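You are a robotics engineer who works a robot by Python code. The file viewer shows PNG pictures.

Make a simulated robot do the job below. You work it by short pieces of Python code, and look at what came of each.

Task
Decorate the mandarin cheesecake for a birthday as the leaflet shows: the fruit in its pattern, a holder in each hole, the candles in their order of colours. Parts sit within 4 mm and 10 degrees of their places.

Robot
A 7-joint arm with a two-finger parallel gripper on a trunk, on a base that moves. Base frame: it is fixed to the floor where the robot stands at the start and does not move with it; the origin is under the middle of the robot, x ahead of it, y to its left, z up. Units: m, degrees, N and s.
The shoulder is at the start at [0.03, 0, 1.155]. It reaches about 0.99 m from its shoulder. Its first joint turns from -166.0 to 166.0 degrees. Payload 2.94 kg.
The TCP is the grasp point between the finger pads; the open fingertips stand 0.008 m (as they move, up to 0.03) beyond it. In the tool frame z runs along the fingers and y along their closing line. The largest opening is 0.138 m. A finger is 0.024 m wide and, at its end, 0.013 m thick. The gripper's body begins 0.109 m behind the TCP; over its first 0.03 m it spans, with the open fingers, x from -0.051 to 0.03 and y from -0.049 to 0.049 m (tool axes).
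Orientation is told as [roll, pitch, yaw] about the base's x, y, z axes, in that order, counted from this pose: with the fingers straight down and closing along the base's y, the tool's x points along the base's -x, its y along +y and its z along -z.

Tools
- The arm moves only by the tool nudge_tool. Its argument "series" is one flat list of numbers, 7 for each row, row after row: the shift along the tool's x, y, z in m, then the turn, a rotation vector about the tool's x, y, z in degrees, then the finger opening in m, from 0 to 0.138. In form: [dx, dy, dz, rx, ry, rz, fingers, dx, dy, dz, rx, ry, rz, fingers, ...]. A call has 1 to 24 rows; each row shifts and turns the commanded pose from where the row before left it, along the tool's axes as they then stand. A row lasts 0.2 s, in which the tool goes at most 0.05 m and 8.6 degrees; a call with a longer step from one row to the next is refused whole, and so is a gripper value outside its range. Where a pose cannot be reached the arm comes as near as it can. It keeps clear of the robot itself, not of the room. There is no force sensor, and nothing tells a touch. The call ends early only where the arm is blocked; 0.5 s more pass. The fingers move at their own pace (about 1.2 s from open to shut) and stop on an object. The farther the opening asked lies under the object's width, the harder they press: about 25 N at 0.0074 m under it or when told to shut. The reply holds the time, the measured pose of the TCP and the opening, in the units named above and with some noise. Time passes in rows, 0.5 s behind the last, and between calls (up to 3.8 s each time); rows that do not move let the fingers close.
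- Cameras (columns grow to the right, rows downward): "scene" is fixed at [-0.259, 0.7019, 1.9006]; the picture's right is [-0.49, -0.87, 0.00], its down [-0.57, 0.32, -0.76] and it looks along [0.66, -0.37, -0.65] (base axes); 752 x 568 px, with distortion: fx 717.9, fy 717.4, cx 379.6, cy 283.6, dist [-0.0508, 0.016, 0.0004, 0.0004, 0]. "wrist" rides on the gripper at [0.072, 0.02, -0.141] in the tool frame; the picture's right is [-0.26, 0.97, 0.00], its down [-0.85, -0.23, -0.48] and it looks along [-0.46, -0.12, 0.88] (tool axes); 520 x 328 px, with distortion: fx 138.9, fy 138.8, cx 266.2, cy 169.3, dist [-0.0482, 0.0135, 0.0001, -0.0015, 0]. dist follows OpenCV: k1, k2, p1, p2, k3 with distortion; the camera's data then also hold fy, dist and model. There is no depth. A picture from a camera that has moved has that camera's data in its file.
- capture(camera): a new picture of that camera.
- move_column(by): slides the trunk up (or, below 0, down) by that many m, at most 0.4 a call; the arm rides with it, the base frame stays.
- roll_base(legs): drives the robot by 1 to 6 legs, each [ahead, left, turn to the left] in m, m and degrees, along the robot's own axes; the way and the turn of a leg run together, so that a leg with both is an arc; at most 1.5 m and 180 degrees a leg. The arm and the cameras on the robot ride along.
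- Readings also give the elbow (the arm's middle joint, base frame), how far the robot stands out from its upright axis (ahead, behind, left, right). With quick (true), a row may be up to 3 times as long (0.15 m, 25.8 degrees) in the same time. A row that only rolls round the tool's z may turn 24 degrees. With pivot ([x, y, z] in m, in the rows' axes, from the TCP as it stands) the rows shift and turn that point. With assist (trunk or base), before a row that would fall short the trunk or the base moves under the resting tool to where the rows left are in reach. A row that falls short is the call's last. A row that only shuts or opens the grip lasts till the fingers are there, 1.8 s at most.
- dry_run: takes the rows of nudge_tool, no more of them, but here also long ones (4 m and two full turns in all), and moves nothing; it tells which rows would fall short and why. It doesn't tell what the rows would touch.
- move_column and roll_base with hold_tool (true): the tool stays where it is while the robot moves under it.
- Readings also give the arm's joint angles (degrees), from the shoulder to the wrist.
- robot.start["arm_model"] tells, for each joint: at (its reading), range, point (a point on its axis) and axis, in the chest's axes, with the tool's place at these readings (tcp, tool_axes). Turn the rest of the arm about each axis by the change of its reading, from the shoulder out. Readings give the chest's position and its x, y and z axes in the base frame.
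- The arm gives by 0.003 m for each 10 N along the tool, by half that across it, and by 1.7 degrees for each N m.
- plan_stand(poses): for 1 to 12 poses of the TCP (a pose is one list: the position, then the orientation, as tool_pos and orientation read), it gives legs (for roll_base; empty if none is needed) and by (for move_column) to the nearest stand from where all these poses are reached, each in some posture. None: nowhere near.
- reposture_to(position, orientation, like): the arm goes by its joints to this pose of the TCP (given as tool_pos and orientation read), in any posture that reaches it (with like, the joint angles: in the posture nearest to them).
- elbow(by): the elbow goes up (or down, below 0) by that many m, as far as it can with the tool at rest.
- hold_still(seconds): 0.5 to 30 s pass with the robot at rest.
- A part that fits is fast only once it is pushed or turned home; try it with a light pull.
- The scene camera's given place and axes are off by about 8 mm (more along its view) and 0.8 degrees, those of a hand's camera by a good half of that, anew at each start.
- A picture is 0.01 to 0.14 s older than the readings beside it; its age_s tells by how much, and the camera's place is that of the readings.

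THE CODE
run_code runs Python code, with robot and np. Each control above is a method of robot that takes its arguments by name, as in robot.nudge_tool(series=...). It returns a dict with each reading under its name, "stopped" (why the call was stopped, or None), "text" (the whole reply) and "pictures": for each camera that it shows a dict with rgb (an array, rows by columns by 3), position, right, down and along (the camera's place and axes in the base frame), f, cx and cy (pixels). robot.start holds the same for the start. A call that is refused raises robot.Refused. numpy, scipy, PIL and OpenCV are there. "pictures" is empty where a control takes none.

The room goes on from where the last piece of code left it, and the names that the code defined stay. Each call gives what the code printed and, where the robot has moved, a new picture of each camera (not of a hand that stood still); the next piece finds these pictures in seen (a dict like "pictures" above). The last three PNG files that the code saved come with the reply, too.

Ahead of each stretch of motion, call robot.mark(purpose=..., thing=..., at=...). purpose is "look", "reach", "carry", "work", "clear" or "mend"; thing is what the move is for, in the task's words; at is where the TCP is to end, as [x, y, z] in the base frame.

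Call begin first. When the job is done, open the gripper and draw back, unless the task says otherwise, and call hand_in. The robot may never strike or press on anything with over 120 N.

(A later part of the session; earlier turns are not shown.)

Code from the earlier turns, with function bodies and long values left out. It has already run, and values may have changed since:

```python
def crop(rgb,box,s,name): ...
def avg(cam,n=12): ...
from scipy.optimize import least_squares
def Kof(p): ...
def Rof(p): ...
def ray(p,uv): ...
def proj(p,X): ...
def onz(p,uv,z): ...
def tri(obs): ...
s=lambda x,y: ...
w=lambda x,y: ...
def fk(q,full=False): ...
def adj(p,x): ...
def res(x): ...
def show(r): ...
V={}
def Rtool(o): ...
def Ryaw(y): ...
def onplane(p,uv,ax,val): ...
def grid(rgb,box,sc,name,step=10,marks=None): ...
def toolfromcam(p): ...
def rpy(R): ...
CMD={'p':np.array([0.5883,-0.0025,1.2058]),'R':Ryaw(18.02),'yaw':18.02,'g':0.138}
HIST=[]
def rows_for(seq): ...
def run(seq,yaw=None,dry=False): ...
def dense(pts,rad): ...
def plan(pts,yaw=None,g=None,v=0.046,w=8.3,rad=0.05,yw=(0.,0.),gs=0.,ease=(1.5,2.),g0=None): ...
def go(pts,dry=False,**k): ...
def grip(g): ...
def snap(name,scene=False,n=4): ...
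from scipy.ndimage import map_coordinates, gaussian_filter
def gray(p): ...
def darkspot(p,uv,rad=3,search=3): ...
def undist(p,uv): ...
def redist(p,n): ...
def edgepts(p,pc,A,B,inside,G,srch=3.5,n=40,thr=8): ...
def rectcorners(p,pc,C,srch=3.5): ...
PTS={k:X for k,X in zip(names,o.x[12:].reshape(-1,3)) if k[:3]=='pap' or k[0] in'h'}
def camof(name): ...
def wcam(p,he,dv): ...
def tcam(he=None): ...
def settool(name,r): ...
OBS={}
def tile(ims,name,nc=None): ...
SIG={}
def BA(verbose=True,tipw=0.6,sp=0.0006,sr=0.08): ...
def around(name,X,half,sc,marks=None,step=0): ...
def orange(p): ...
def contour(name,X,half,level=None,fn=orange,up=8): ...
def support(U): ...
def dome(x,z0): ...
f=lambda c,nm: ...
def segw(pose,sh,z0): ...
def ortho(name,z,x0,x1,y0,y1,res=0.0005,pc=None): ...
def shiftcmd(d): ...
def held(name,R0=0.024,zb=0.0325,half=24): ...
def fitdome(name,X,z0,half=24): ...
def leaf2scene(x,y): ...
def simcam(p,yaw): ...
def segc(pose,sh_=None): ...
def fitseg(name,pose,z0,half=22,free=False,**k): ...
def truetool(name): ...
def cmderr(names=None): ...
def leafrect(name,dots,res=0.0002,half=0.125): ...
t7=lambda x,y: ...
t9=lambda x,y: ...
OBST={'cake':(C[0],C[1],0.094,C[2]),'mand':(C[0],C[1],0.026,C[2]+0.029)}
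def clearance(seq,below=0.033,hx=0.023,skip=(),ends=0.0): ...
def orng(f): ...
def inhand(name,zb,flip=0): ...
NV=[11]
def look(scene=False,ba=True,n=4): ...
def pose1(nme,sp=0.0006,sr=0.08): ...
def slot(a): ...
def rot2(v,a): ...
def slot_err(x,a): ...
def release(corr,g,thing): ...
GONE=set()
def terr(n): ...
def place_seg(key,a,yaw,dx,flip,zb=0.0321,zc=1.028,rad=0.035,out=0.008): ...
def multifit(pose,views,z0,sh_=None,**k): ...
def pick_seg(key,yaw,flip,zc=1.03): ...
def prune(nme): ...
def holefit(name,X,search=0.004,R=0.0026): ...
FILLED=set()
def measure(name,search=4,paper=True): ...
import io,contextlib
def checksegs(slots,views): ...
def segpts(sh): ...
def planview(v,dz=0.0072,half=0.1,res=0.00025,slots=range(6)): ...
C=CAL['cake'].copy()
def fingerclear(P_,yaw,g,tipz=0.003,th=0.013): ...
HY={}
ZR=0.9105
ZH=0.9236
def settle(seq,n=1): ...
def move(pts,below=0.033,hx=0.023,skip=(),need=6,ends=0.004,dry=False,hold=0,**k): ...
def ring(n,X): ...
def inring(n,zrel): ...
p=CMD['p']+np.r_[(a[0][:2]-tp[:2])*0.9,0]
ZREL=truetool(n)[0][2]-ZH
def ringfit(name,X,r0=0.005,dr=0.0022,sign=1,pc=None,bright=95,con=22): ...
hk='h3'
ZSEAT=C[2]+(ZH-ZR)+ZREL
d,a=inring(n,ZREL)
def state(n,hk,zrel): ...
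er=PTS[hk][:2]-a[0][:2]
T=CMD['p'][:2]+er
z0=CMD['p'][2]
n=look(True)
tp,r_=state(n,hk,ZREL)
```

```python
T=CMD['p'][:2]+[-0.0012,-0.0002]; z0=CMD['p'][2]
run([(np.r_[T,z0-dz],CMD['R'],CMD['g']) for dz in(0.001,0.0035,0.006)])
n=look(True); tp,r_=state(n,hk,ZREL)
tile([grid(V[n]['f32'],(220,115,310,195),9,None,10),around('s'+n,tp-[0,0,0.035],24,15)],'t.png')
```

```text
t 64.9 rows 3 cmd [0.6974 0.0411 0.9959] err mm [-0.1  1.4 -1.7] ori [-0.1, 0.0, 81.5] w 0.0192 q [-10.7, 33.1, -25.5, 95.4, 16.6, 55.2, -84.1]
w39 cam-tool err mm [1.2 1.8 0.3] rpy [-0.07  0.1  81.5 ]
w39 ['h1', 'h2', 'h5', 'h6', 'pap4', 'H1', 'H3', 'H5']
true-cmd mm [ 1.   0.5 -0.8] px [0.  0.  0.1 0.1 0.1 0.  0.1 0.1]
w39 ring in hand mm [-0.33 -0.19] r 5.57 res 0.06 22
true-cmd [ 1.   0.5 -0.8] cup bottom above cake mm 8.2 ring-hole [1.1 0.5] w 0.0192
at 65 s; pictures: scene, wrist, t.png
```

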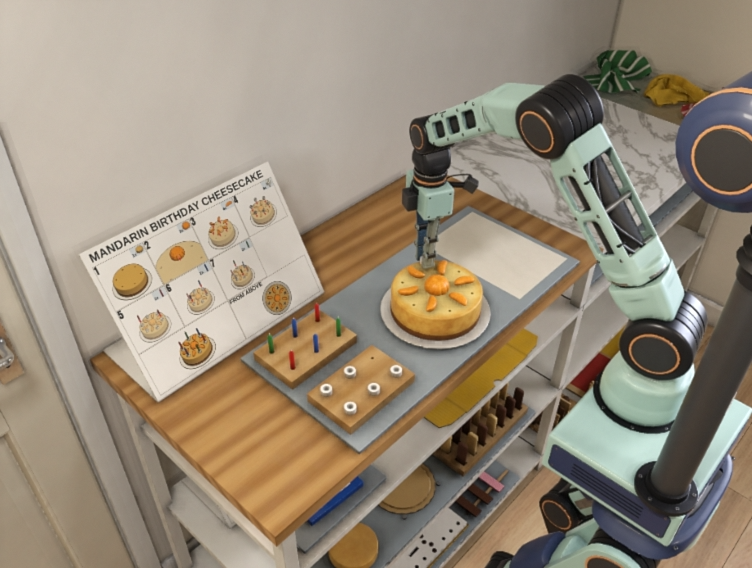

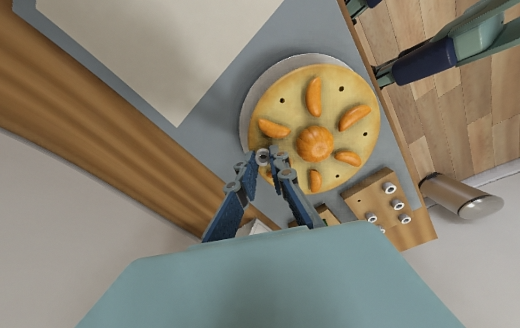

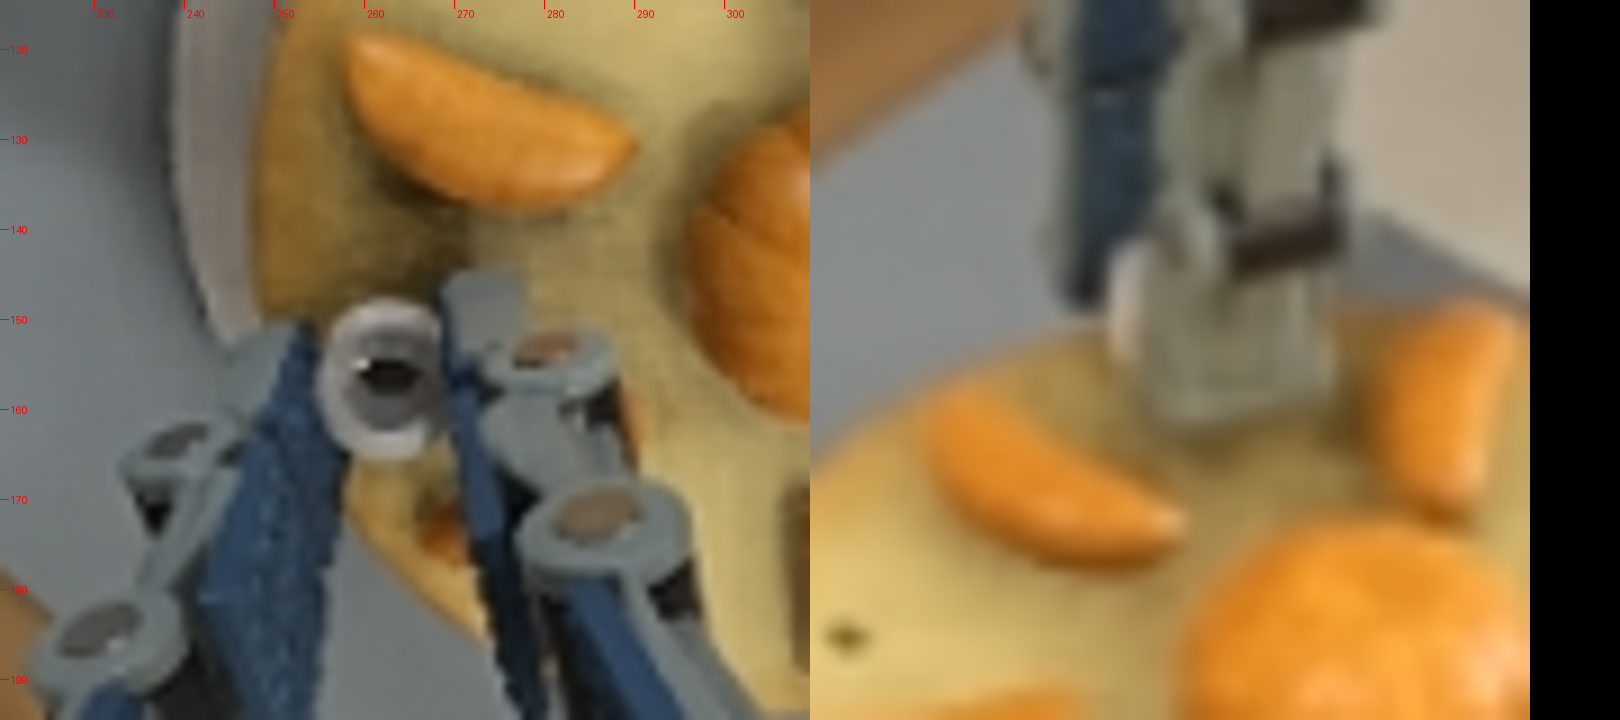

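```python
T=CMD['p'][:2]+[-0.0007,-0.0003]; z0=CMD['p'][2]
robot.mark(purpose='work',thing='candle holder',at=[*T,ZSEAT])
run([(np.r_[T,z],CMD['R'],CMD['g']) for z in(z0-0.002,z0-0.005,z0-0.008,ZSEAT-0.0012)])
n=look(True); tp,r_=state(n,hk,ZREL)
tile([grid(V[n]['f32'],(220,115,310,195),9,None,10),around('s'+n,tp-[0,0,0.035],24,15)],'t.png')
```

```text
t 66.0 rows 4 cmd [0.6967 0.0408 0.9857] err mm [0.9 0.  0.9] ori [-0.2, -0.1, 81.6] w 0.0192 q [-10.3, 33.7, -25.1, 95.9, 16.9, 54.0, -84.5]
w40 cam-tool err mm [1.4 0.7 0.4] rpy [-0.08  0.01 81.48]
w40 ['h1', 'h2', 'h5', 'h6', 'pap4', 'H1', 'H2', 'H3', 'H5']
true-cmd mm [1.6 0.  0.9] px [0.  0.1 0.1 0.1 0.1 0.  0.1 0.1 0.2]
w40 ring in hand mm [-0.4   0.07] r 5.69 res 0.12 23
true-cmd [1.6 0.  0.9] cup bottom above cake mm -0.3 ring-hole [ 0.8 -0.3] w 0.0192
at 66 s; pictures: scene, wrist, t.png
```

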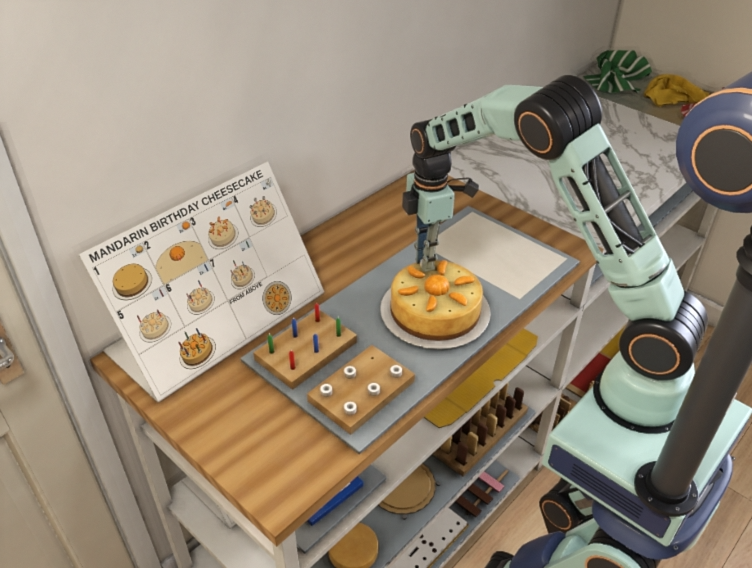

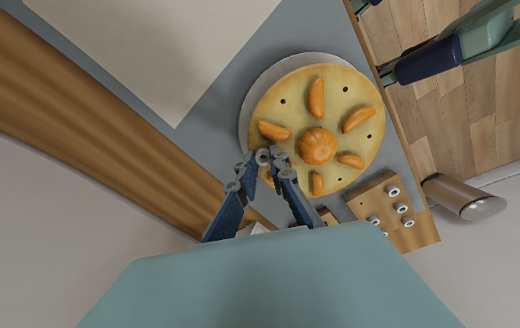

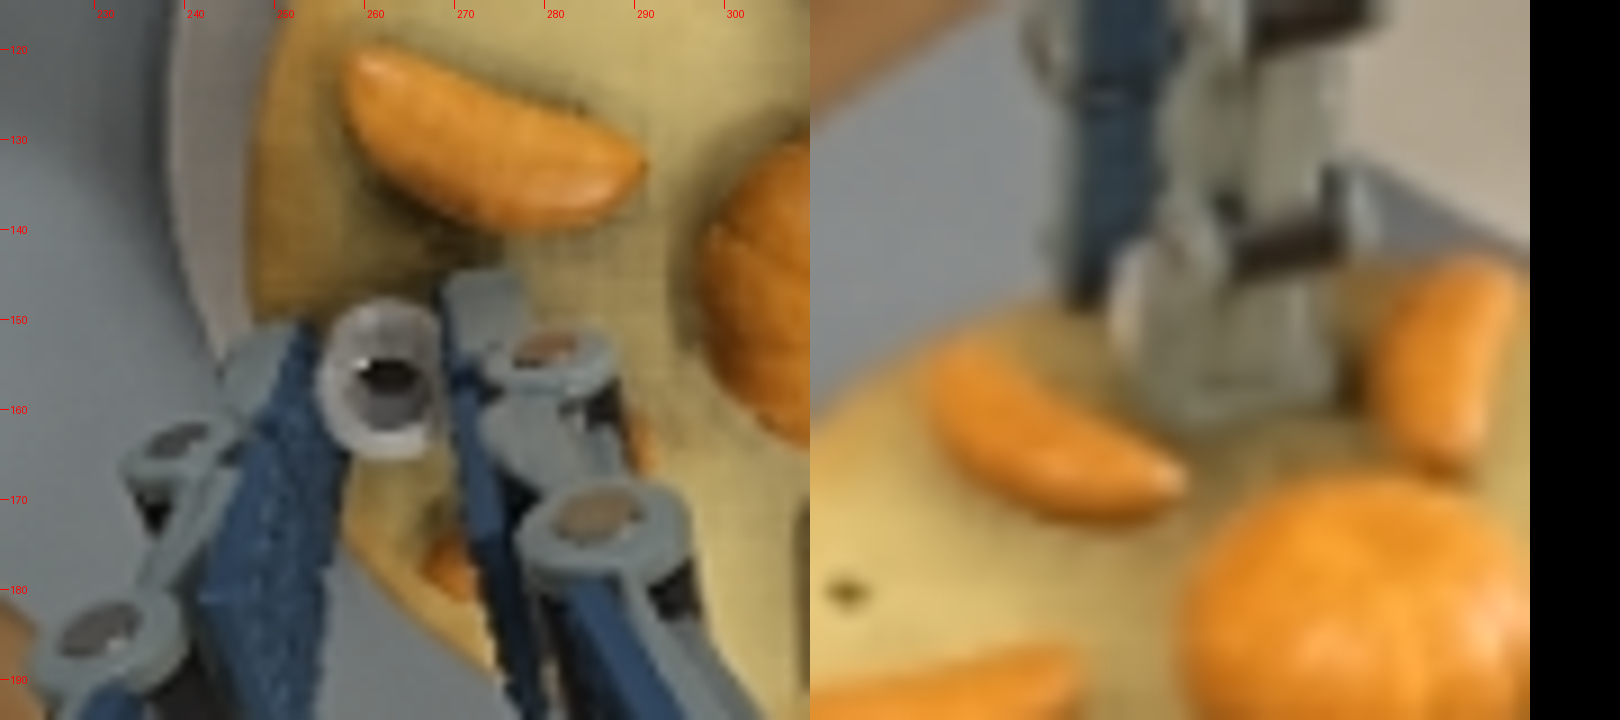

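```python
run([(np.r_[T,ZSEAT-0.0038],CMD['R'],CMD['g'])]*2)
n=look(); tp,r_=state(n,hk,ZREL)
run([(np.r_[T,z],CMD['R'],CMD['g']) for z in(ZSEAT-0.0005,ZSEAT+0.0022)])
n=look(); tp,r_=state(n,hk,ZREL)
```

```text
t 66.5 rows 2 cmd [0.6967 0.0408 0.9831] err mm [0.8 0.  3.5] ori [-0.3, -0.1, 81.6] w 0.0192 q [-10.3, 33.6, -25.0, 96.1, 16.9, 53.8, -84.5]
w41 cam-tool err mm [ 1.3 -0.5  4.8] rpy [-0.29 -0.07 81.49]
w41 ['h1', 'h2', 'h5', 'h6', 'pap4', 'H1', 'H2', 'H3', 'H5']
true-cmd mm [ 1.5 -0.   3.6] px [0.1 0.1 0.  0.1 0.1 0.1 0.1 0.1 0.3]
w41 ring in hand mm [-0.39  0.14] r 5.73 res 0.12 24
true-cmd [ 1.5 -0.   3.6] cup bottom above cake mm -0.2 ring-hole [ 0.6 -0.3] w 0.0192
t 67.4 rows 2 cmd [0.6967 0.0408 0.9891] err mm [ 0.6  0.7 -0.2] ori [0.0, 0.0, 81.5] w 0.0192 q [-10.4, 33.5, -25.1, 95.9, 16.7, 54.4, -84.3]
w42 cam-tool err mm [ 1.1 -0.2 -1. ] rpy [ 0.07  0.17 81.51]
w42 ['h1', 'h2', 'h5', 'h6', 'pap4', 'H1', 'H2', 'H3', 'H5']
true-cmd mm [ 0.9  0.4 -0.6] px [0.  0.  0.1 0.1 0.  0.  0.  0.1 0.2]
w42 ring in hand mm [-0.32  0.6 ] r 5.64 res 0.23 24
true-cmd [ 0.9  0.4 -0.6] cup bottom above cake mm 1.6 ring-hole [-0.5  0.2] w 0.0192
at 67 s; pictures: scene, wrist
```

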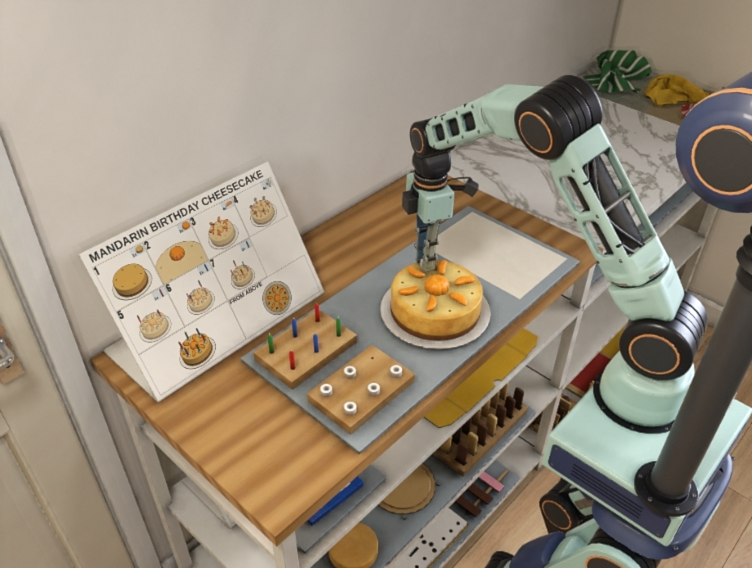

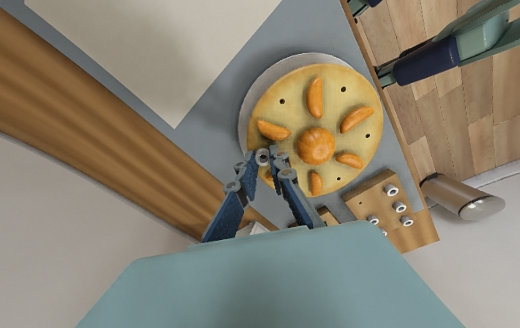

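```python
V['sw42']=avg('scene',8)[0]
def shift(a,b,box):
    A=gray(V[a])[box[1]:box[3],box[0]:box[2]]; Gb=gray(V[b]); yy,xx=np.mgrid[box[1]:box[3],box[0]:box[2]]
    o=least_squares(lambda x:(x[2]*map_coordinates(Gb,[yy+x[1],xx+x[0]],order=3)+x[3]-A).ravel(),[0.01,0.01,1,0],loss='soft_l1',f_scale=3,diff_step=None,x_scale=[1,1,.1,10]); return o.x[:2].round(2)
for nm,box in {'segE':(406,262,420,278),'segB':(437,258,452,276),'cake far right':(455,260,485,300),'cake near':(400,310,470,345),'hand':(415,185,455,225),'finger':(418,235,440,262)}.items(): print(nm,shift('sw40','sw42',box))
for a_,b_ in [('w39','w41'),('w41','w42'),('w37','w42')]:
    print(a_,b_,'holder',shift(a_,b_,(257,150,268,165)),'finger',shift(a_,b_,(269,150,290,178)),'lfinger',shift(a_,b_,(236,155,254,180)))
tile([grid(V[k]['f32']*1.4,(243,138,283,178),12,None,10) for k in ['w39','w41','w42']],'t.png')
```

```text
segE [0.03 0.  ]
segB [0.01 0.01]
cake far right [0.01 0.01]
cake near [-0.    0.01]
hand [-0.15 -0.6 ]
finger [-0.   -0.44]
w39 w41 holder [0.02 0.01] finger [0.01 0.01] lfinger [0.01 0.  ]
w41 w42 holder [-0.04 -0.  ] finger [0.   0.01] lfinger [0.01 0.01]
w37 w42 holder [-0.12  0.02] finger [0.   0.01] lfinger [0.   0.01]
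at 67 s; pictures: t.png
```

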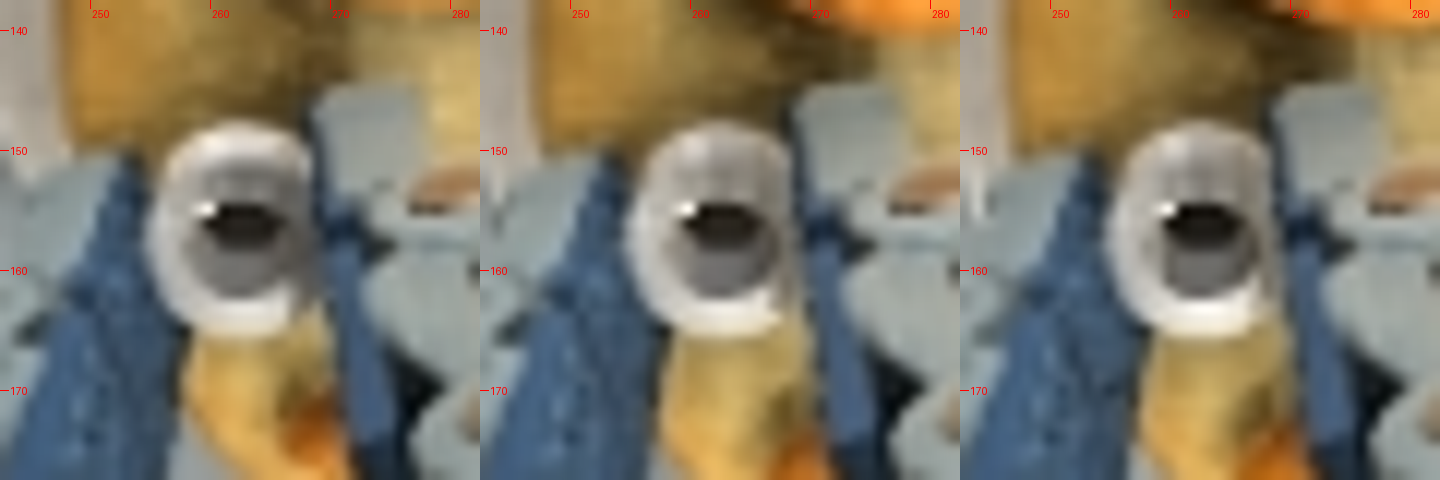

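```python
def whiteness(f): return f[...,2]/(f[...,0]+5)
def cyl(x,y,z0,z1,r): 
    an=np.linspace(0,2*np.pi,48,endpoint=False); return np.array([[x+r*np.cos(t),y+r*np.sin(t),z] for z in(z0,z1) for t in an])
for k,v in [('H4','w12'),('H4','w13'),('H5','w12'),('H1','w7'),('H1','w8'),('H2','w8'),('H1','w26'),('H4','w26'),('H6','w16'),('H3','w16')]:
    c=contour(v,PTS[k]-[0,0,0.004],22,fn=whiteness,level=0.74); pc=camof(v)
    o_=least_squares(lambda x:support(proj(pc,cyl(*PTS[k][:2],x[0],PTS[k][2],0.01055)))+x[1]-support(c),[0.911,0],x_scale=[.01,1],loss='soft_l1',f_scale=.3); print(k,v,o_.x,np.abs(o_.fun).mean().round(2))
# the empty hole in the block gives the block's top
ob=[]
for v in ['w37','w38','w40','w42','sw42']:
    pc=camof(v); u,v_=proj(pc,[*PTS['H4'][:2],ZR])[0]; G=V[v]['f32'][...,0]; g=np.mgrid[-3:3.01:0.2,-3:3.01:0.2]
    for it in range(4):
        val=map_coordinates(G,[v_+g[0],u+g[1]],order=3); wt=np.clip(np.median(val)*0.85-val,0,None); u+=(wt*g[1]).sum()/wt.sum(); v_+=(wt*g[0]).sum()/wt.sum()
    d=ray(pc,(u,v_))[0]; t=np.linalg.lstsq(d[:2,None],PTS['H4'][:2]-pc['position'][:2],rcond=None)[0][0]; print(v,pc['position']+t*d)
tile([around('w12',PTS['H4'],22,14,marks=cyl(*PTS['H4'][:2],ZR,ZH,0.01055)[::2]),around('w26',PTS['H1'],22,14,marks=cyl(*PTS['H1'][:2],ZR,ZH,0.01055)[::2])],'t.png')
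```

```text
H4 w12 [0.9135 0.0319] 0.33
H4 w13 [0.9135 0.0493] 0.35
H5 w12 [ 0.9131 -0.0751] 0.5
H1 w7 [0.9137 0.094 ] 0.37
H1 w8 [0.9132 0.0651] 0.32
H2 w8 [ 0.9131 -0.1235] 0.55
H1 w26 [ 0.9122 -0.1437] 0.75
H4 w26 [ 0.9128 -0.0023] 0.13
H6 w16 [ 0.9128 -0.1814] 0.33
H3 w16 [ 0.9128 -0.1169] 0.42
w37 [0.5586 0.2437 0.9103]
w38 [0.5588 0.2438 0.9101]
w40 [0.5584 0.2436 0.91  ]
w42 [0.5584 0.2437 0.9102]
sw42 [0.5584 0.2437 0.9104]
at 67 s; pictures: t.png
```

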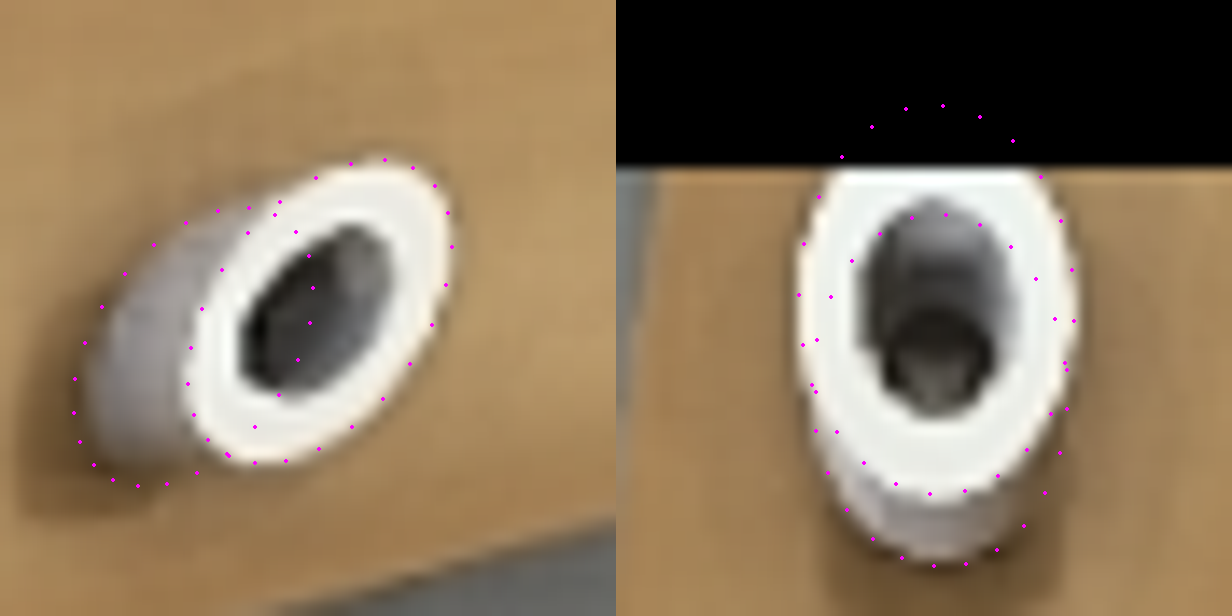

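```python
ZR=0.9102
def zonly(n,hk):
    tp=truetool(n)[0]; print('   cmd-seat %.1f  true-seat %.2f  read-seat %.1f  xy'%((CMD['p'][2]-ZSEAT)*1e3,(tp[2]-ZSEAT)*1e3,(HIST[-1][2]['tool_pos'][2]-ZSEAT)*1e3),((tp[:2]-PTS[hk][:2])*1e3).round(1)); return tp[2]-ZSEAT
def quiet(f,*a,**k):
    with contextlib.redirect_stdout(io.StringIO()): return f(*a,**k)
def zs(T,zlist): return quiet(run,[(np.r_[T,ZSEAT+z*1e-3],CMD['R'],CMD['g']) for z in zlist])
T=np.array([0.6970,0.0408])
robot.mark(purpose='mend',thing='candle holder',at=[*T,ZSEAT])
zs(T,[6,14,20,20,15,9,4,1.5]); n=quiet(look); zonly(n,hk)
for z in ([-1,-3],[-5,-7.5]):
    zs(T,z); n=quiet(look); zonly(n,hk); print(shift('w41',n,(257,150,268,165)))
```

```text
cmd-seat 1.5  true-seat 1.24  read-seat 0.9  xy [0.2 0.3]
   cmd-seat -3.0  true-seat -0.34  read-seat -1.4  xy [-0.2  0.3]
[ 0.02 -0.01]
   cmd-seat -7.5  true-seat -0.30  read-seat -1.4  xy [-0.2  0.3]
[ 0.01 -0.01]
at 70 s; pictures: scene, wrist
```

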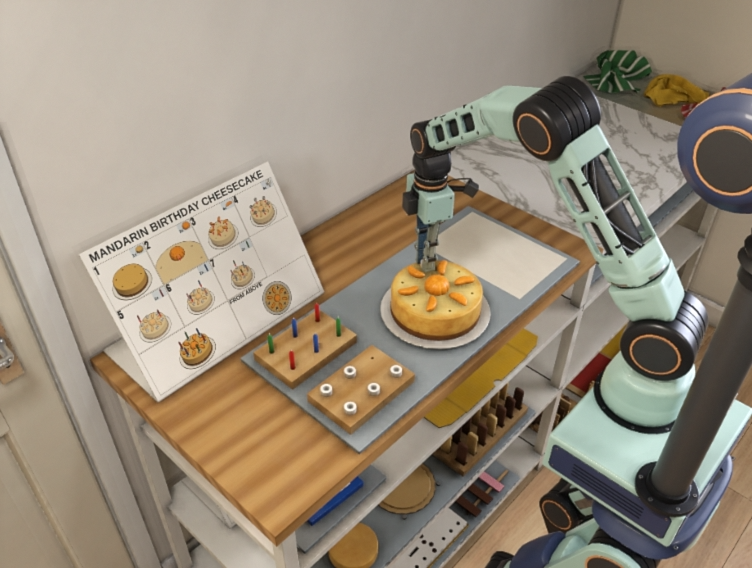

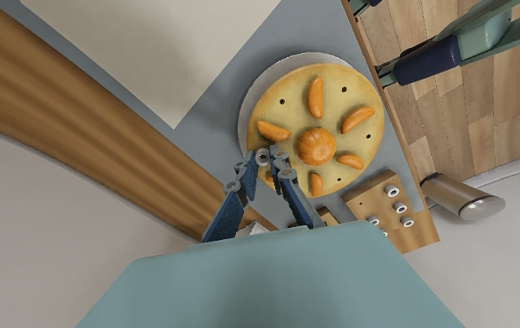

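```python
robot.mark(purpose='work',thing='candle holder',at=[*T,ZSEAT])
for z in ([-3,0.0],[0.7],[1.4]):
    zs(T,z); n=quiet(look); h=zonly(n,hk)
    if h>0.0002: break
```

```text
cmd-seat 0.0  true-seat -0.31  read-seat -1.3  xy [-0.1  0.3]
   cmd-seat 0.7  true-seat -0.29  read-seat -1.4  xy [-0.2  0.4]
   cmd-seat 1.4  true-seat 0.39  read-seat 0.9  xy [-0.3  0.5]
at 72 s; pictures: scene, wrist
```

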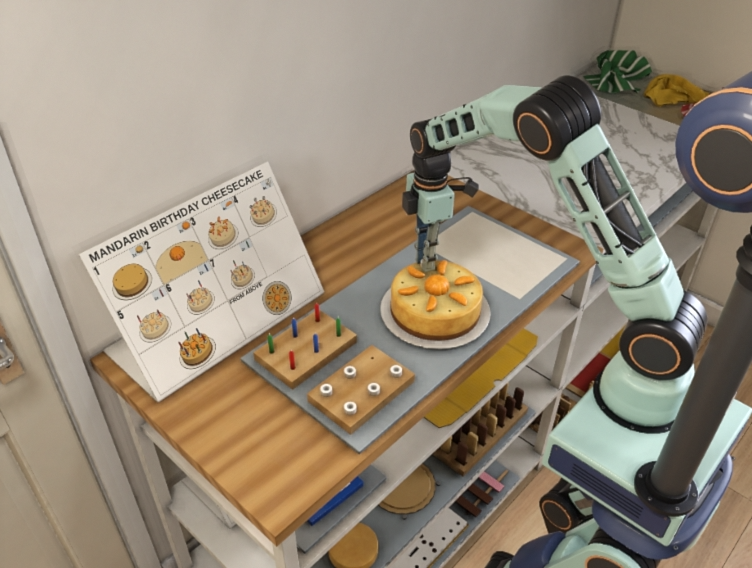

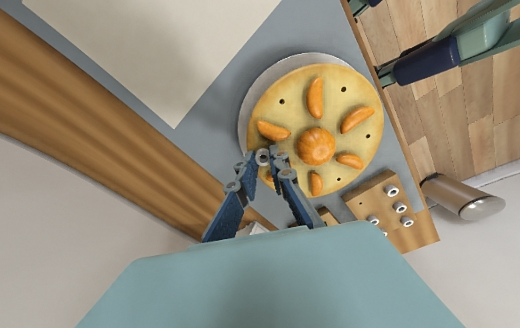

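```python
robot.mark(purpose='mend',thing='candle holder',at=[*T,ZSEAT])
zs(T,[6,14,20]); n=quiet(look); zonly(n,hk)
zs(T,[15,9,4,0,-3,-5,-5]); n=quiet(look); zonly(n,hk)
zs(T,[-1.0]); n=quiet(look); zonly(n,hk)
robot.mark(purpose='clear',thing='candle holder',at=list(CMD['p']))
grip(0.0265); n=look(True); zonly(n,hk)
a=ringfit(n,[*PTS[hk][:2],C[2]+0.013],r0=0.0058); print(a,(a[0]-PTS[hk])*1e3)
grid(V[n]['f32'],(220,115,310,195),9,'w.png',10)
```

```text
cmd-seat 20.0  true-seat 18.42  read-seat 18.6  xy [ 0.1 -0.2]
   cmd-seat -5.0  true-seat -0.32  read-seat -0.5  xy [0.7 0.1]
   cmd-seat -1.0  true-seat -0.31  read-seat -0.5  xy [0.8 0.1]
t 75.2 rows 1 cmd [0.697  0.0408 0.9859] err mm [ 0.3  0.1 -0.3] ori [-0.1, -0.2, 81.6] w 0.0265 q [-10.4, 33.8, -25.2, 96.0, 17.1, 53.9, -84.7]
w52 cam-tool err mm [ 1.1 -1.2  0.2] rpy [-0.09 -0.09 81.54]
w52 ['h1', 'h2', 'h5', 'h6', 'pap4', 'H1', 'H2', 'H3', 'H5']
true-cmd mm [ 1.1 -0.2 -0.3] px [0.1 0.1 0.  0.  0.1 0.1 0.1 0.  0.3]
   cmd-seat -1.0  true-seat -1.26  read-seat -1.3  xy [ 0.6 -0.2]
(array([0.6975, 0.0406, 0.9676]), np.float64(0.0056257807314045736), np.float64(0.00024802945726078987), np.int64(36)) [ 0.0606 -0.1104 13.0014]
at 75 s; pictures: scene, wrist, w.png
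```

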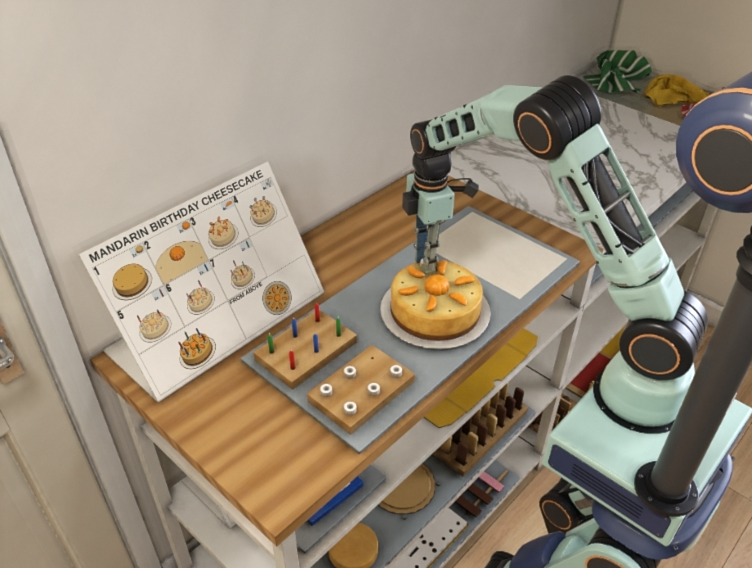

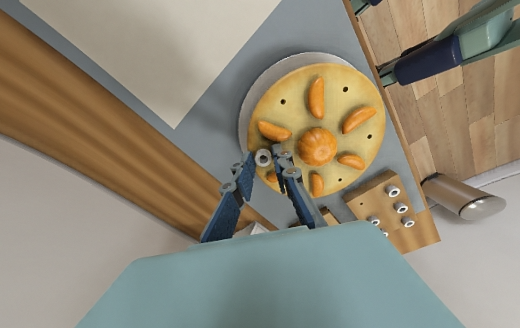

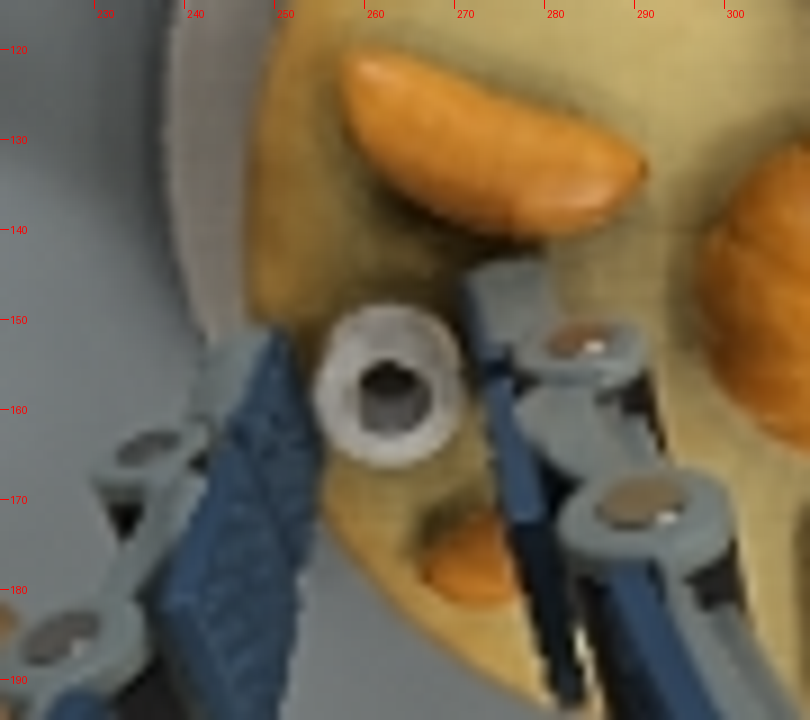

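```python
shiftcmd([0.0005,0.0001,-0.0004])
HH=0.0129; SEATED={}
def seated(hk):
    SEATED[hk]=np.r_[PTS[hk][:2],C[2]+HH]; OBST['S'+hk]=(*PTS[hk][:2],0.0106,C[2]+HH)
seated('h3'); del OBST['H4']; LASTH=['h3']
def clear_skip():
    return [k for k in OBST if k[0]=='f' or k=='S'+LASTH[0]]
def pick_holder(key,yaw,zc=1.035):
    P_=PTS[key][:2]; zg=0.9432
    V['sx']=avg('scene',2)[0]; a=ringfit('sx',PTS[key],r0=0.0053); assert a and np.linalg.norm(a[0][:2]-P_)<0.0015,a
    robot.mark(purpose='reach',thing='candle holder',at=[*P_,zg])
    move([[*CMD['p'][:2],zc],[*P_,zc-0.01],[*P_,zg]],yaw=yaw,g=0.034,gs=0.04,yw=(0.03,0.035),rad=0.035,hx=0.012,below=0.03,ends=0.006,ease=(2.5,3),need=5,skip=[key])
    GONE.add(key); del OBST[key]; n=quiet(look); tp,tR=truetool(n); a=ringfit(n,PTS[key],r0=0.0058); er=a[0][:2]-tp[:2]; print('holder-tool',(rot2(er,-yaw)*1e3).round(1),'z',tp[2].round(4),'feat',list(OBS.get(n,[])))
    assert np.linalg.norm(er)<0.004
    if np.linalg.norm(er)>0.001:
        p=CMD['p']+np.r_[er*0.8,0]; quiet(run,[(p,CMD['R'],CMD['g']),(p,CMD['R'],0.012)])
    else: quiet(grip,0.012)
    n=quiet(look); zrel=truetool(n)[0][2]-ZH; print('zrel',zrel.round(4),'w',HIST[-1][2]['gripper_width']); assert 0.018<HIST[-1][2]['gripper_width']<0.022
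    d,a=inring(n,zrel); return np.array([d[0],0.0001]),zrel
def carry_holder(hk,d,zrel,zc=1.05):
    global ZSEAT
    ZSEAT=C[2]+HH+zrel; T=PTS[hk][:2]-rot2(d,CMD['yaw'])
    robot.mark(purpose='carry',thing='candle holder',at=[*T,ZSEAT])
    move([[*CMD['p'][:2],zc-0.005],[*T,zc],[*T,ZSEAT+0.024]],rad=0.04,hx=0.012,below=0.052,ends=0.012,ease=(3,3),hold=1,need=5)
    n=quiet(look); tp=truetool(n)[0]; r_=inring(n,zrel); er=T-tp[:2]; print('hover error mm',(-er*1e3).round(1),'z',round((tp[2]-ZSEAT)*1e3,1),list(OBS.get(n,[])))
    if r_ is not None: assert abs(r_[0][0]-d[0])<0.001
    return T,er,n
d,zrel=pick_holder('H1',HY['h6'])
T,er,n=carry_holder('h6',d,zrel)
grid(V[n]['f32'],(220,115,310,195),8,'w.png',10)
```

```text
clearance {}
t 77.8 rows 11 cmd [0.5013 0.2257 0.9432] err mm [-1.5 -0.5 -1.6] ori [0.0, 0.4, 82.5] w 0.0335 q [-40.7, 24.8, -20.4, 119.1, 13.2, 38.5, -52.8]
holder-tool [ 1.5 -0.2] z 0.9437 feat ['h4', 'h5', 'H5', 'H6']
zrel 0.0198 w 0.0193
w54 ring in hand mm [0.13 0.44] r 5.66 res 0.2 36
clearance {}
t 81.3 rows 10 cmd [0.5591 0.0712 1.0113] err mm [ 0.1 -2.7  0.1] ori [0.0, 0.3, 82.5] w 0.0193 q [-27.5, 14.2, -31.1, 121.1, 9.7, 47.1, -73.9]
w55 ring in hand mm [0.3  0.14] r 5.57 res 0.13 25
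hover error mm [ 0.1 -2.6] z 24.0 ['h1', 'h2', 'h4', 'pap4', 'H2']
at 81 s; pictures: scene, wrist, w.png
```

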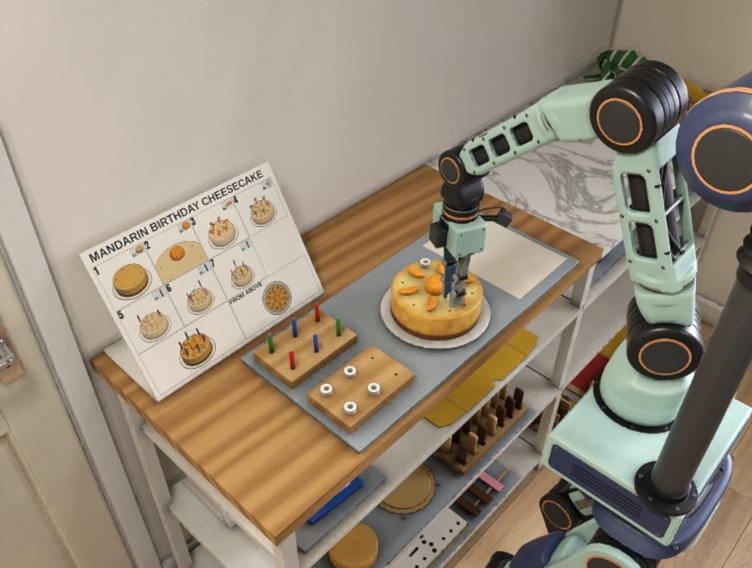

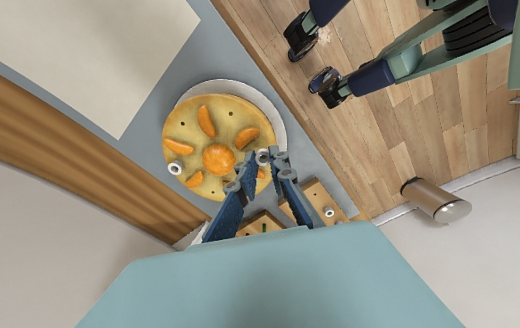

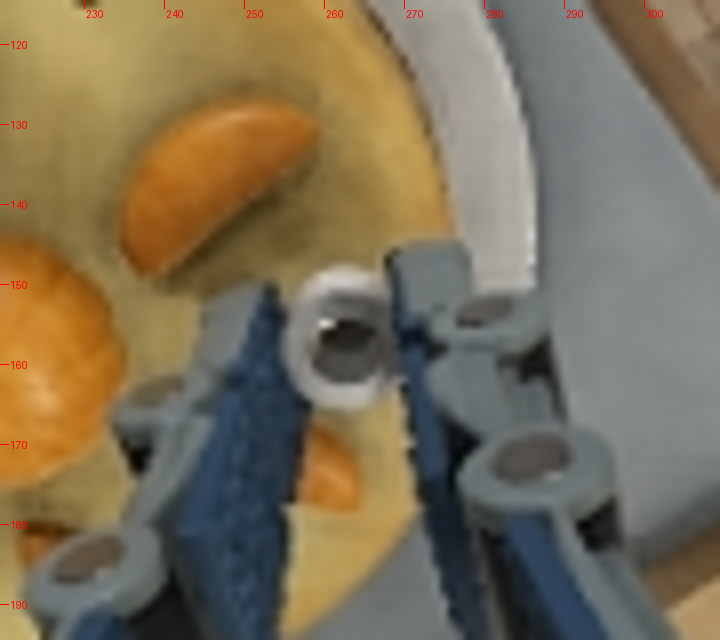

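```python
_measure3=measure
def measure(name,search=4,paper=True):
    quiet(_measure3,name,search,paper); pc=camof(name)
    for hk,X in SEATED.items():
        if hk in CANDLED or np.linalg.norm(truetool(name)[0][:2]-X[:2])<0.02: continue
        k='S'+hk; PTS.setdefault(k,X.copy()); a=ringfit(name,PTS[k],r0=0.0057,bright=140,con=30)
        if a and a[2]<0.00025 and a[3]>31: OBS[name][k]=proj(pc,a[0])[0]
    print(name,list(OBS[name]))
CANDLED=set(); SIG['S']=0.35
def lineup(T,er,zh=20.5,tol=0.0011,gain=0.7):
    """returns the commanded xy with which the part hangs over its hole"""
    Tc=CMD['p'][:2]+gain*er
    for it in range(3):
        if np.linalg.norm(er)<=tol: return CMD['p'][:2]+0.5*er
        zs(CMD['p'][:2]+gain*er,[zh+1,zh]); n=quiet(look); tp=truetool(n)[0]; er=T-tp[:2]; print('line-up error mm',(-er*1e3).round(1),'z',round((tp[2]-ZSEAT)*1e3,1),list(OBS.get(n,[]))); zh-=0.3
    assert np.linalg.norm(er)<0.0015
    return CMD['p'][:2]+0.5*er
def insert_holder(hk,T,Tc,zrel):
    FILLED.add(hk); z0=(CMD['p'][2]-ZSEAT)*1e3
    zs(Tc,[z0-3,(z0-3+11)/2,11]); n=quiet(look); h=zonly(n,hk); assert h<0.0132,'blocked'
    er=T-truetool(n)[0][:2]; Tc=Tc+0.5*er
    robot.mark(purpose='work',thing='candle holder',at=[*Tc,ZSEAT])
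    zs(Tc,[6.5,2,-2,-4.5,-4.5]); n=quiet(look); h=zonly(n,hk); inring(n,zrel); assert abs(h)<0.0012,'not seated'
    robot.mark(purpose='clear',thing='candle holder',at=[*Tc,ZSEAT])
    p=np.r_[Tc,ZSEAT-0.0005]; quiet(run,[(p,CMD['R'],CMD['g']),(p,CMD['R'],0.0265)]); n=quiet(look)
    a=ringfit(n,[*PTS[hk][:2],C[2]+HH],r0=0.0058); print('seated at',((a[0]-PTS[hk])*1e3).round(1),'r',round(a[1]*1e3,2),a[3]); seated(hk); LASTH[0]=hk
    grid(V[n]['f32'],(220,115,310,195),8,'w.png',10)
Tc=lineup(T,er); insert_holder('h6',T,Tc,zrel)
```

```text
line-up error mm [0.3 1.5] z 20.4 ['h1', 'h2', 'h4', 'pap4', 'H2', 'Sh3']
line-up error mm [-0.4  0.8] z 20.2 ['h1', 'h2', 'h4', 'pap4', 'H2', 'Sh3']
   cmd-seat 11.0  true-seat 10.14  read-seat 9.7  xy [0.4 0.4]
   cmd-seat -4.5  true-seat -0.31  read-seat -1.6  xy [-0.3  0.2]
w59 ring in hand mm [0.17 0.18] r 5.62 res 0.13 26
seated at [-0.6  0.1 13. ] r 5.74 36
at 86 s; pictures: scene, wrist, w.png
```

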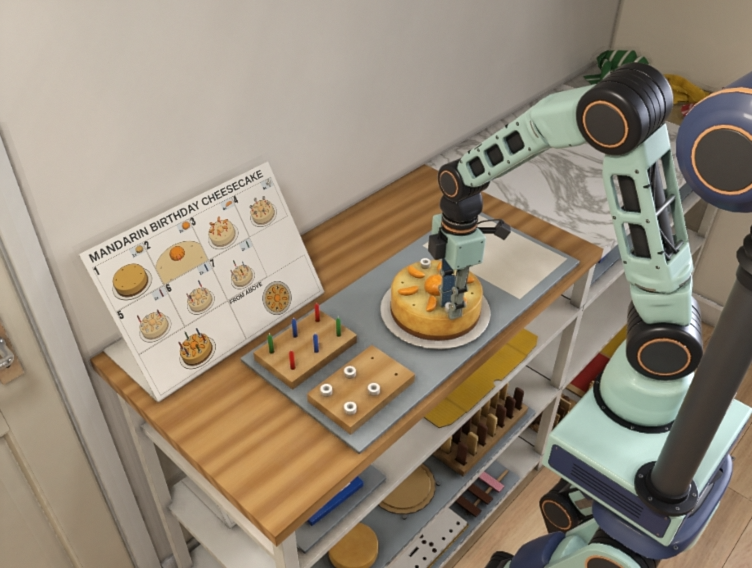

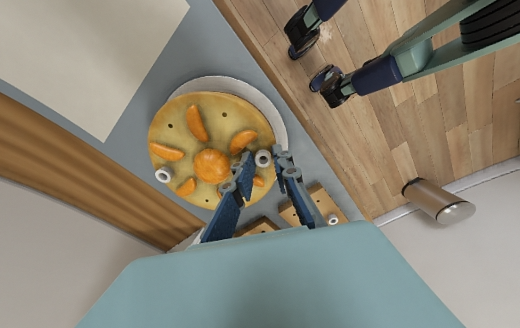

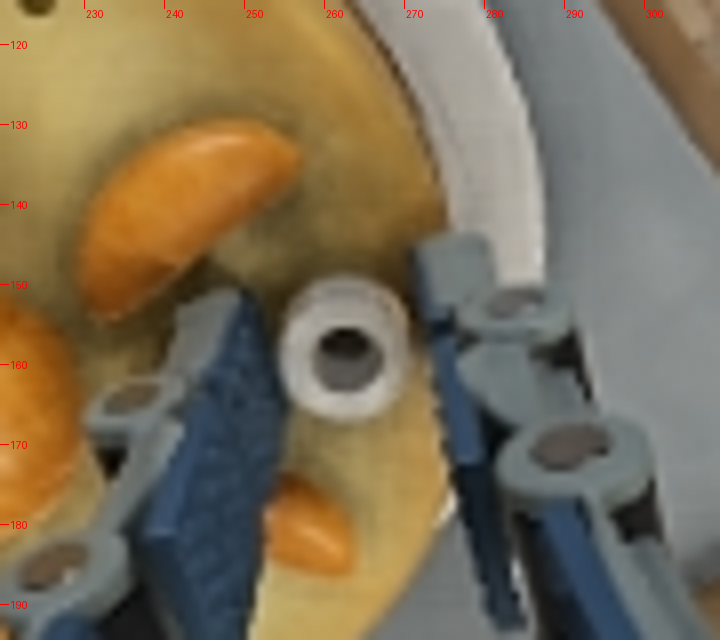

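```python
def carry_holder(hk,d,zrel,zc=1.05):
    global ZSEAT
    ZSEAT=C[2]+HH+zrel; T=PTS[hk][:2]-rot2(d,CMD['yaw'])
    robot.mark(purpose='carry',thing='candle holder',at=[*T,ZSEAT])
    move([[*CMD['p'][:2],zc-0.005],[*T,zc],[*T,ZSEAT+0.023]],rad=0.035,hx=0.012,below=0.052,ends=0.012,ease=(3,7),v=0.04,need=5)
    n=quiet(look); tp=truetool(n)[0]; r_=inring(n,zrel); er=T-tp[:2]; print('hover error mm',(-er*1e3).round(1),'z',round((tp[2]-ZSEAT)*1e3,1),list(OBS.get(n,[])))
    if r_ is not None: assert abs(r_[0][0]-d[0])<0.001
    return T,er,n
def do_holder(key,hk):
    d,zrel=pick_holder(key,HY[hk]); T,er,n=carry_holder(hk,d,zrel); Tc=lineup(T,er,tol=0.0013,gain=0.55); insert_holder(hk,T,Tc,zrel)
do_holder('H5','h5')
```

```text
clearance {}
t 88.4 rows 12 cmd [0.5403 0.3009 0.9432] err mm [-1.1  1.6 -1.4] ori [-0.1, -0.1, 23.5] w 0.0333 q [-50.0, 36.3, -30.3, 102.6, 23.9, 47.4, 2.7]
holder-tool [ 1.5 -0.8] z 0.9421 feat ['h4', 'h5', 'H2', 'H3', 'H6', 'Sh6']
zrel 0.0195 w 0.0193
no ring
Traceback (most recent call last):
  File "code57", line 12, in <module>
    do_holder('H5','h5')
    ~~~~~~~~~^^^^^^^^^^^
  File "code57", line 11, in do_holder
    d,zrel=pick_holder(key,HY[hk]); T,er,n=carry_holder(hk,d,zrel); Tc=lineup(T,er,tol=0.0013,gain=0.55); insert_holder(hk,T,Tc,zrel)
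           ~~~~~~~~~~~^^^^^^^^^^^^
  File "code55", line 20, in pick_holder
    d,a=inring(n,zrel); return np.array([d[0],0.0001]),zrel
    ^^^
TypeError: cannot unpack non-iterable NoneType object
at 90 s; pictures: scene, wrist
```

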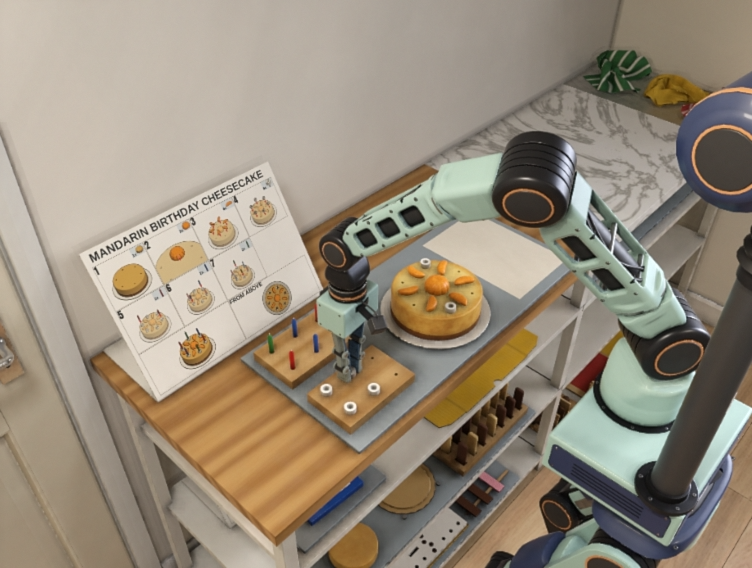

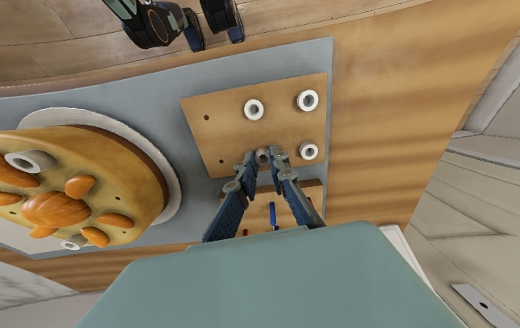

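```python
def inring(n,zrel):
    tp,tR=truetool(n); a=ringfit(n,tp+tR@[0,0,zrel],r0=0.0057,bright=55,con=10)
    if a is None: print('no ring'); return None
    d=tR.T@(a[0]-tp); d=np.array([-d[0],d[1]]); print(n,'ring in hand mm',(d*1e3).round(2),'r',round(a[1]*1e3,2),'res',round(a[2]*1e3,2),a[3]); return d,a
n='w%d'%NV[0]; zrel=truetool(n)[0][2]-ZH; r_=inring(n,zrel); print(rot2(PTS['H5'][:2]-truetool(n)[0][:2],-CMD['yaw'])*1e3)
tile([grid(V[n]['f32']*1.3,(243,138,283,178),14,None,10),grid(V[n]['f32']*1.2,(0,130,80,190),10,None,10,proj(camof(n),cyl(*PTS['h6'][:2],C[2],C[2]+HH,0.01055)[::2]))],'t.png')
```

```text
w62 ring in hand mm [-0.34  0.51] r 5.82 res 0.22 34
[-0.0959 -0.147 ]
at 90 s; pictures: t.png
```

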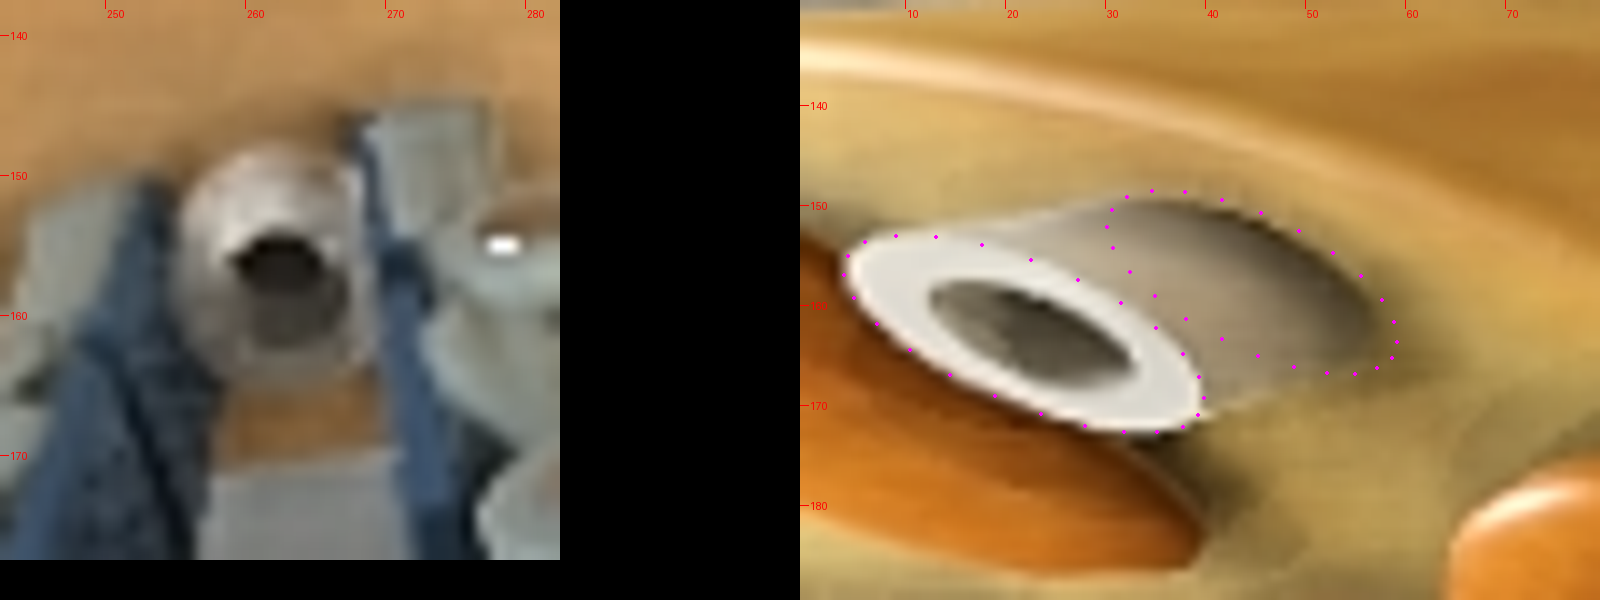

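```python
d=np.array([-0.00025,0.0001])
T,er,n=carry_holder('h5',d,zrel); Tc=lineup(T,er,tol=0.0013,gain=0.55); insert_holder('h5',T,Tc,zrel)
```

```text
clearance {}
t 92.6 rows 13 cmd [0.6072 0.1238 1.01  ] err mm [-0.8  0.2 -0.5] ori [0.0, -0.1, 23.5] w 0.0193 q [-34.3, 24.7, -36.9, 109.1, 18.6, 52.0, -17.0]
no ring
hover error mm [-0.2 -0.4] z 23.3 ['h1', 'h2', 'pap1', 'pap2', 'pap3', 'pap4', 'H2', 'H3', 'H6', 'Sh3', 'Sh6']
   cmd-seat 11.0  true-seat 10.71  read-seat 9.8  xy [-0.4  0.8]
   cmd-seat -4.5  true-seat -0.05  read-seat 0.5  xy [0.1 0.3]
w65 ring in hand mm [-0.19  0.1 ] r 5.73 res 0.35 28
Traceback (most recent call last):
  File "code59", line 3, in <module>
    T,er,n=carry_holder('h5',d,zrel); Tc=lineup(T,er,tol=0.0013,gain=0.55); insert_holder('h5',T,Tc,zrel)
                                                                            ~~~~~~~~~~~~~^^^^^^^^^^^^^^^^
  File "code56", line 27, in insert_holder
    a=ringfit(n,[*PTS[hk][:2],C[2]+HH],r0=0.0058); print('seated at',((a[0]-PTS[hk])*1e3).round(1),'r',round(a[1]*1e3,2),a[3]); seated(hk); LASTH[0]=hk
                                                                       ~^^^
TypeError: 'NoneType' object is not subscriptable
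at 95 s; pictures: scene, wrist
```

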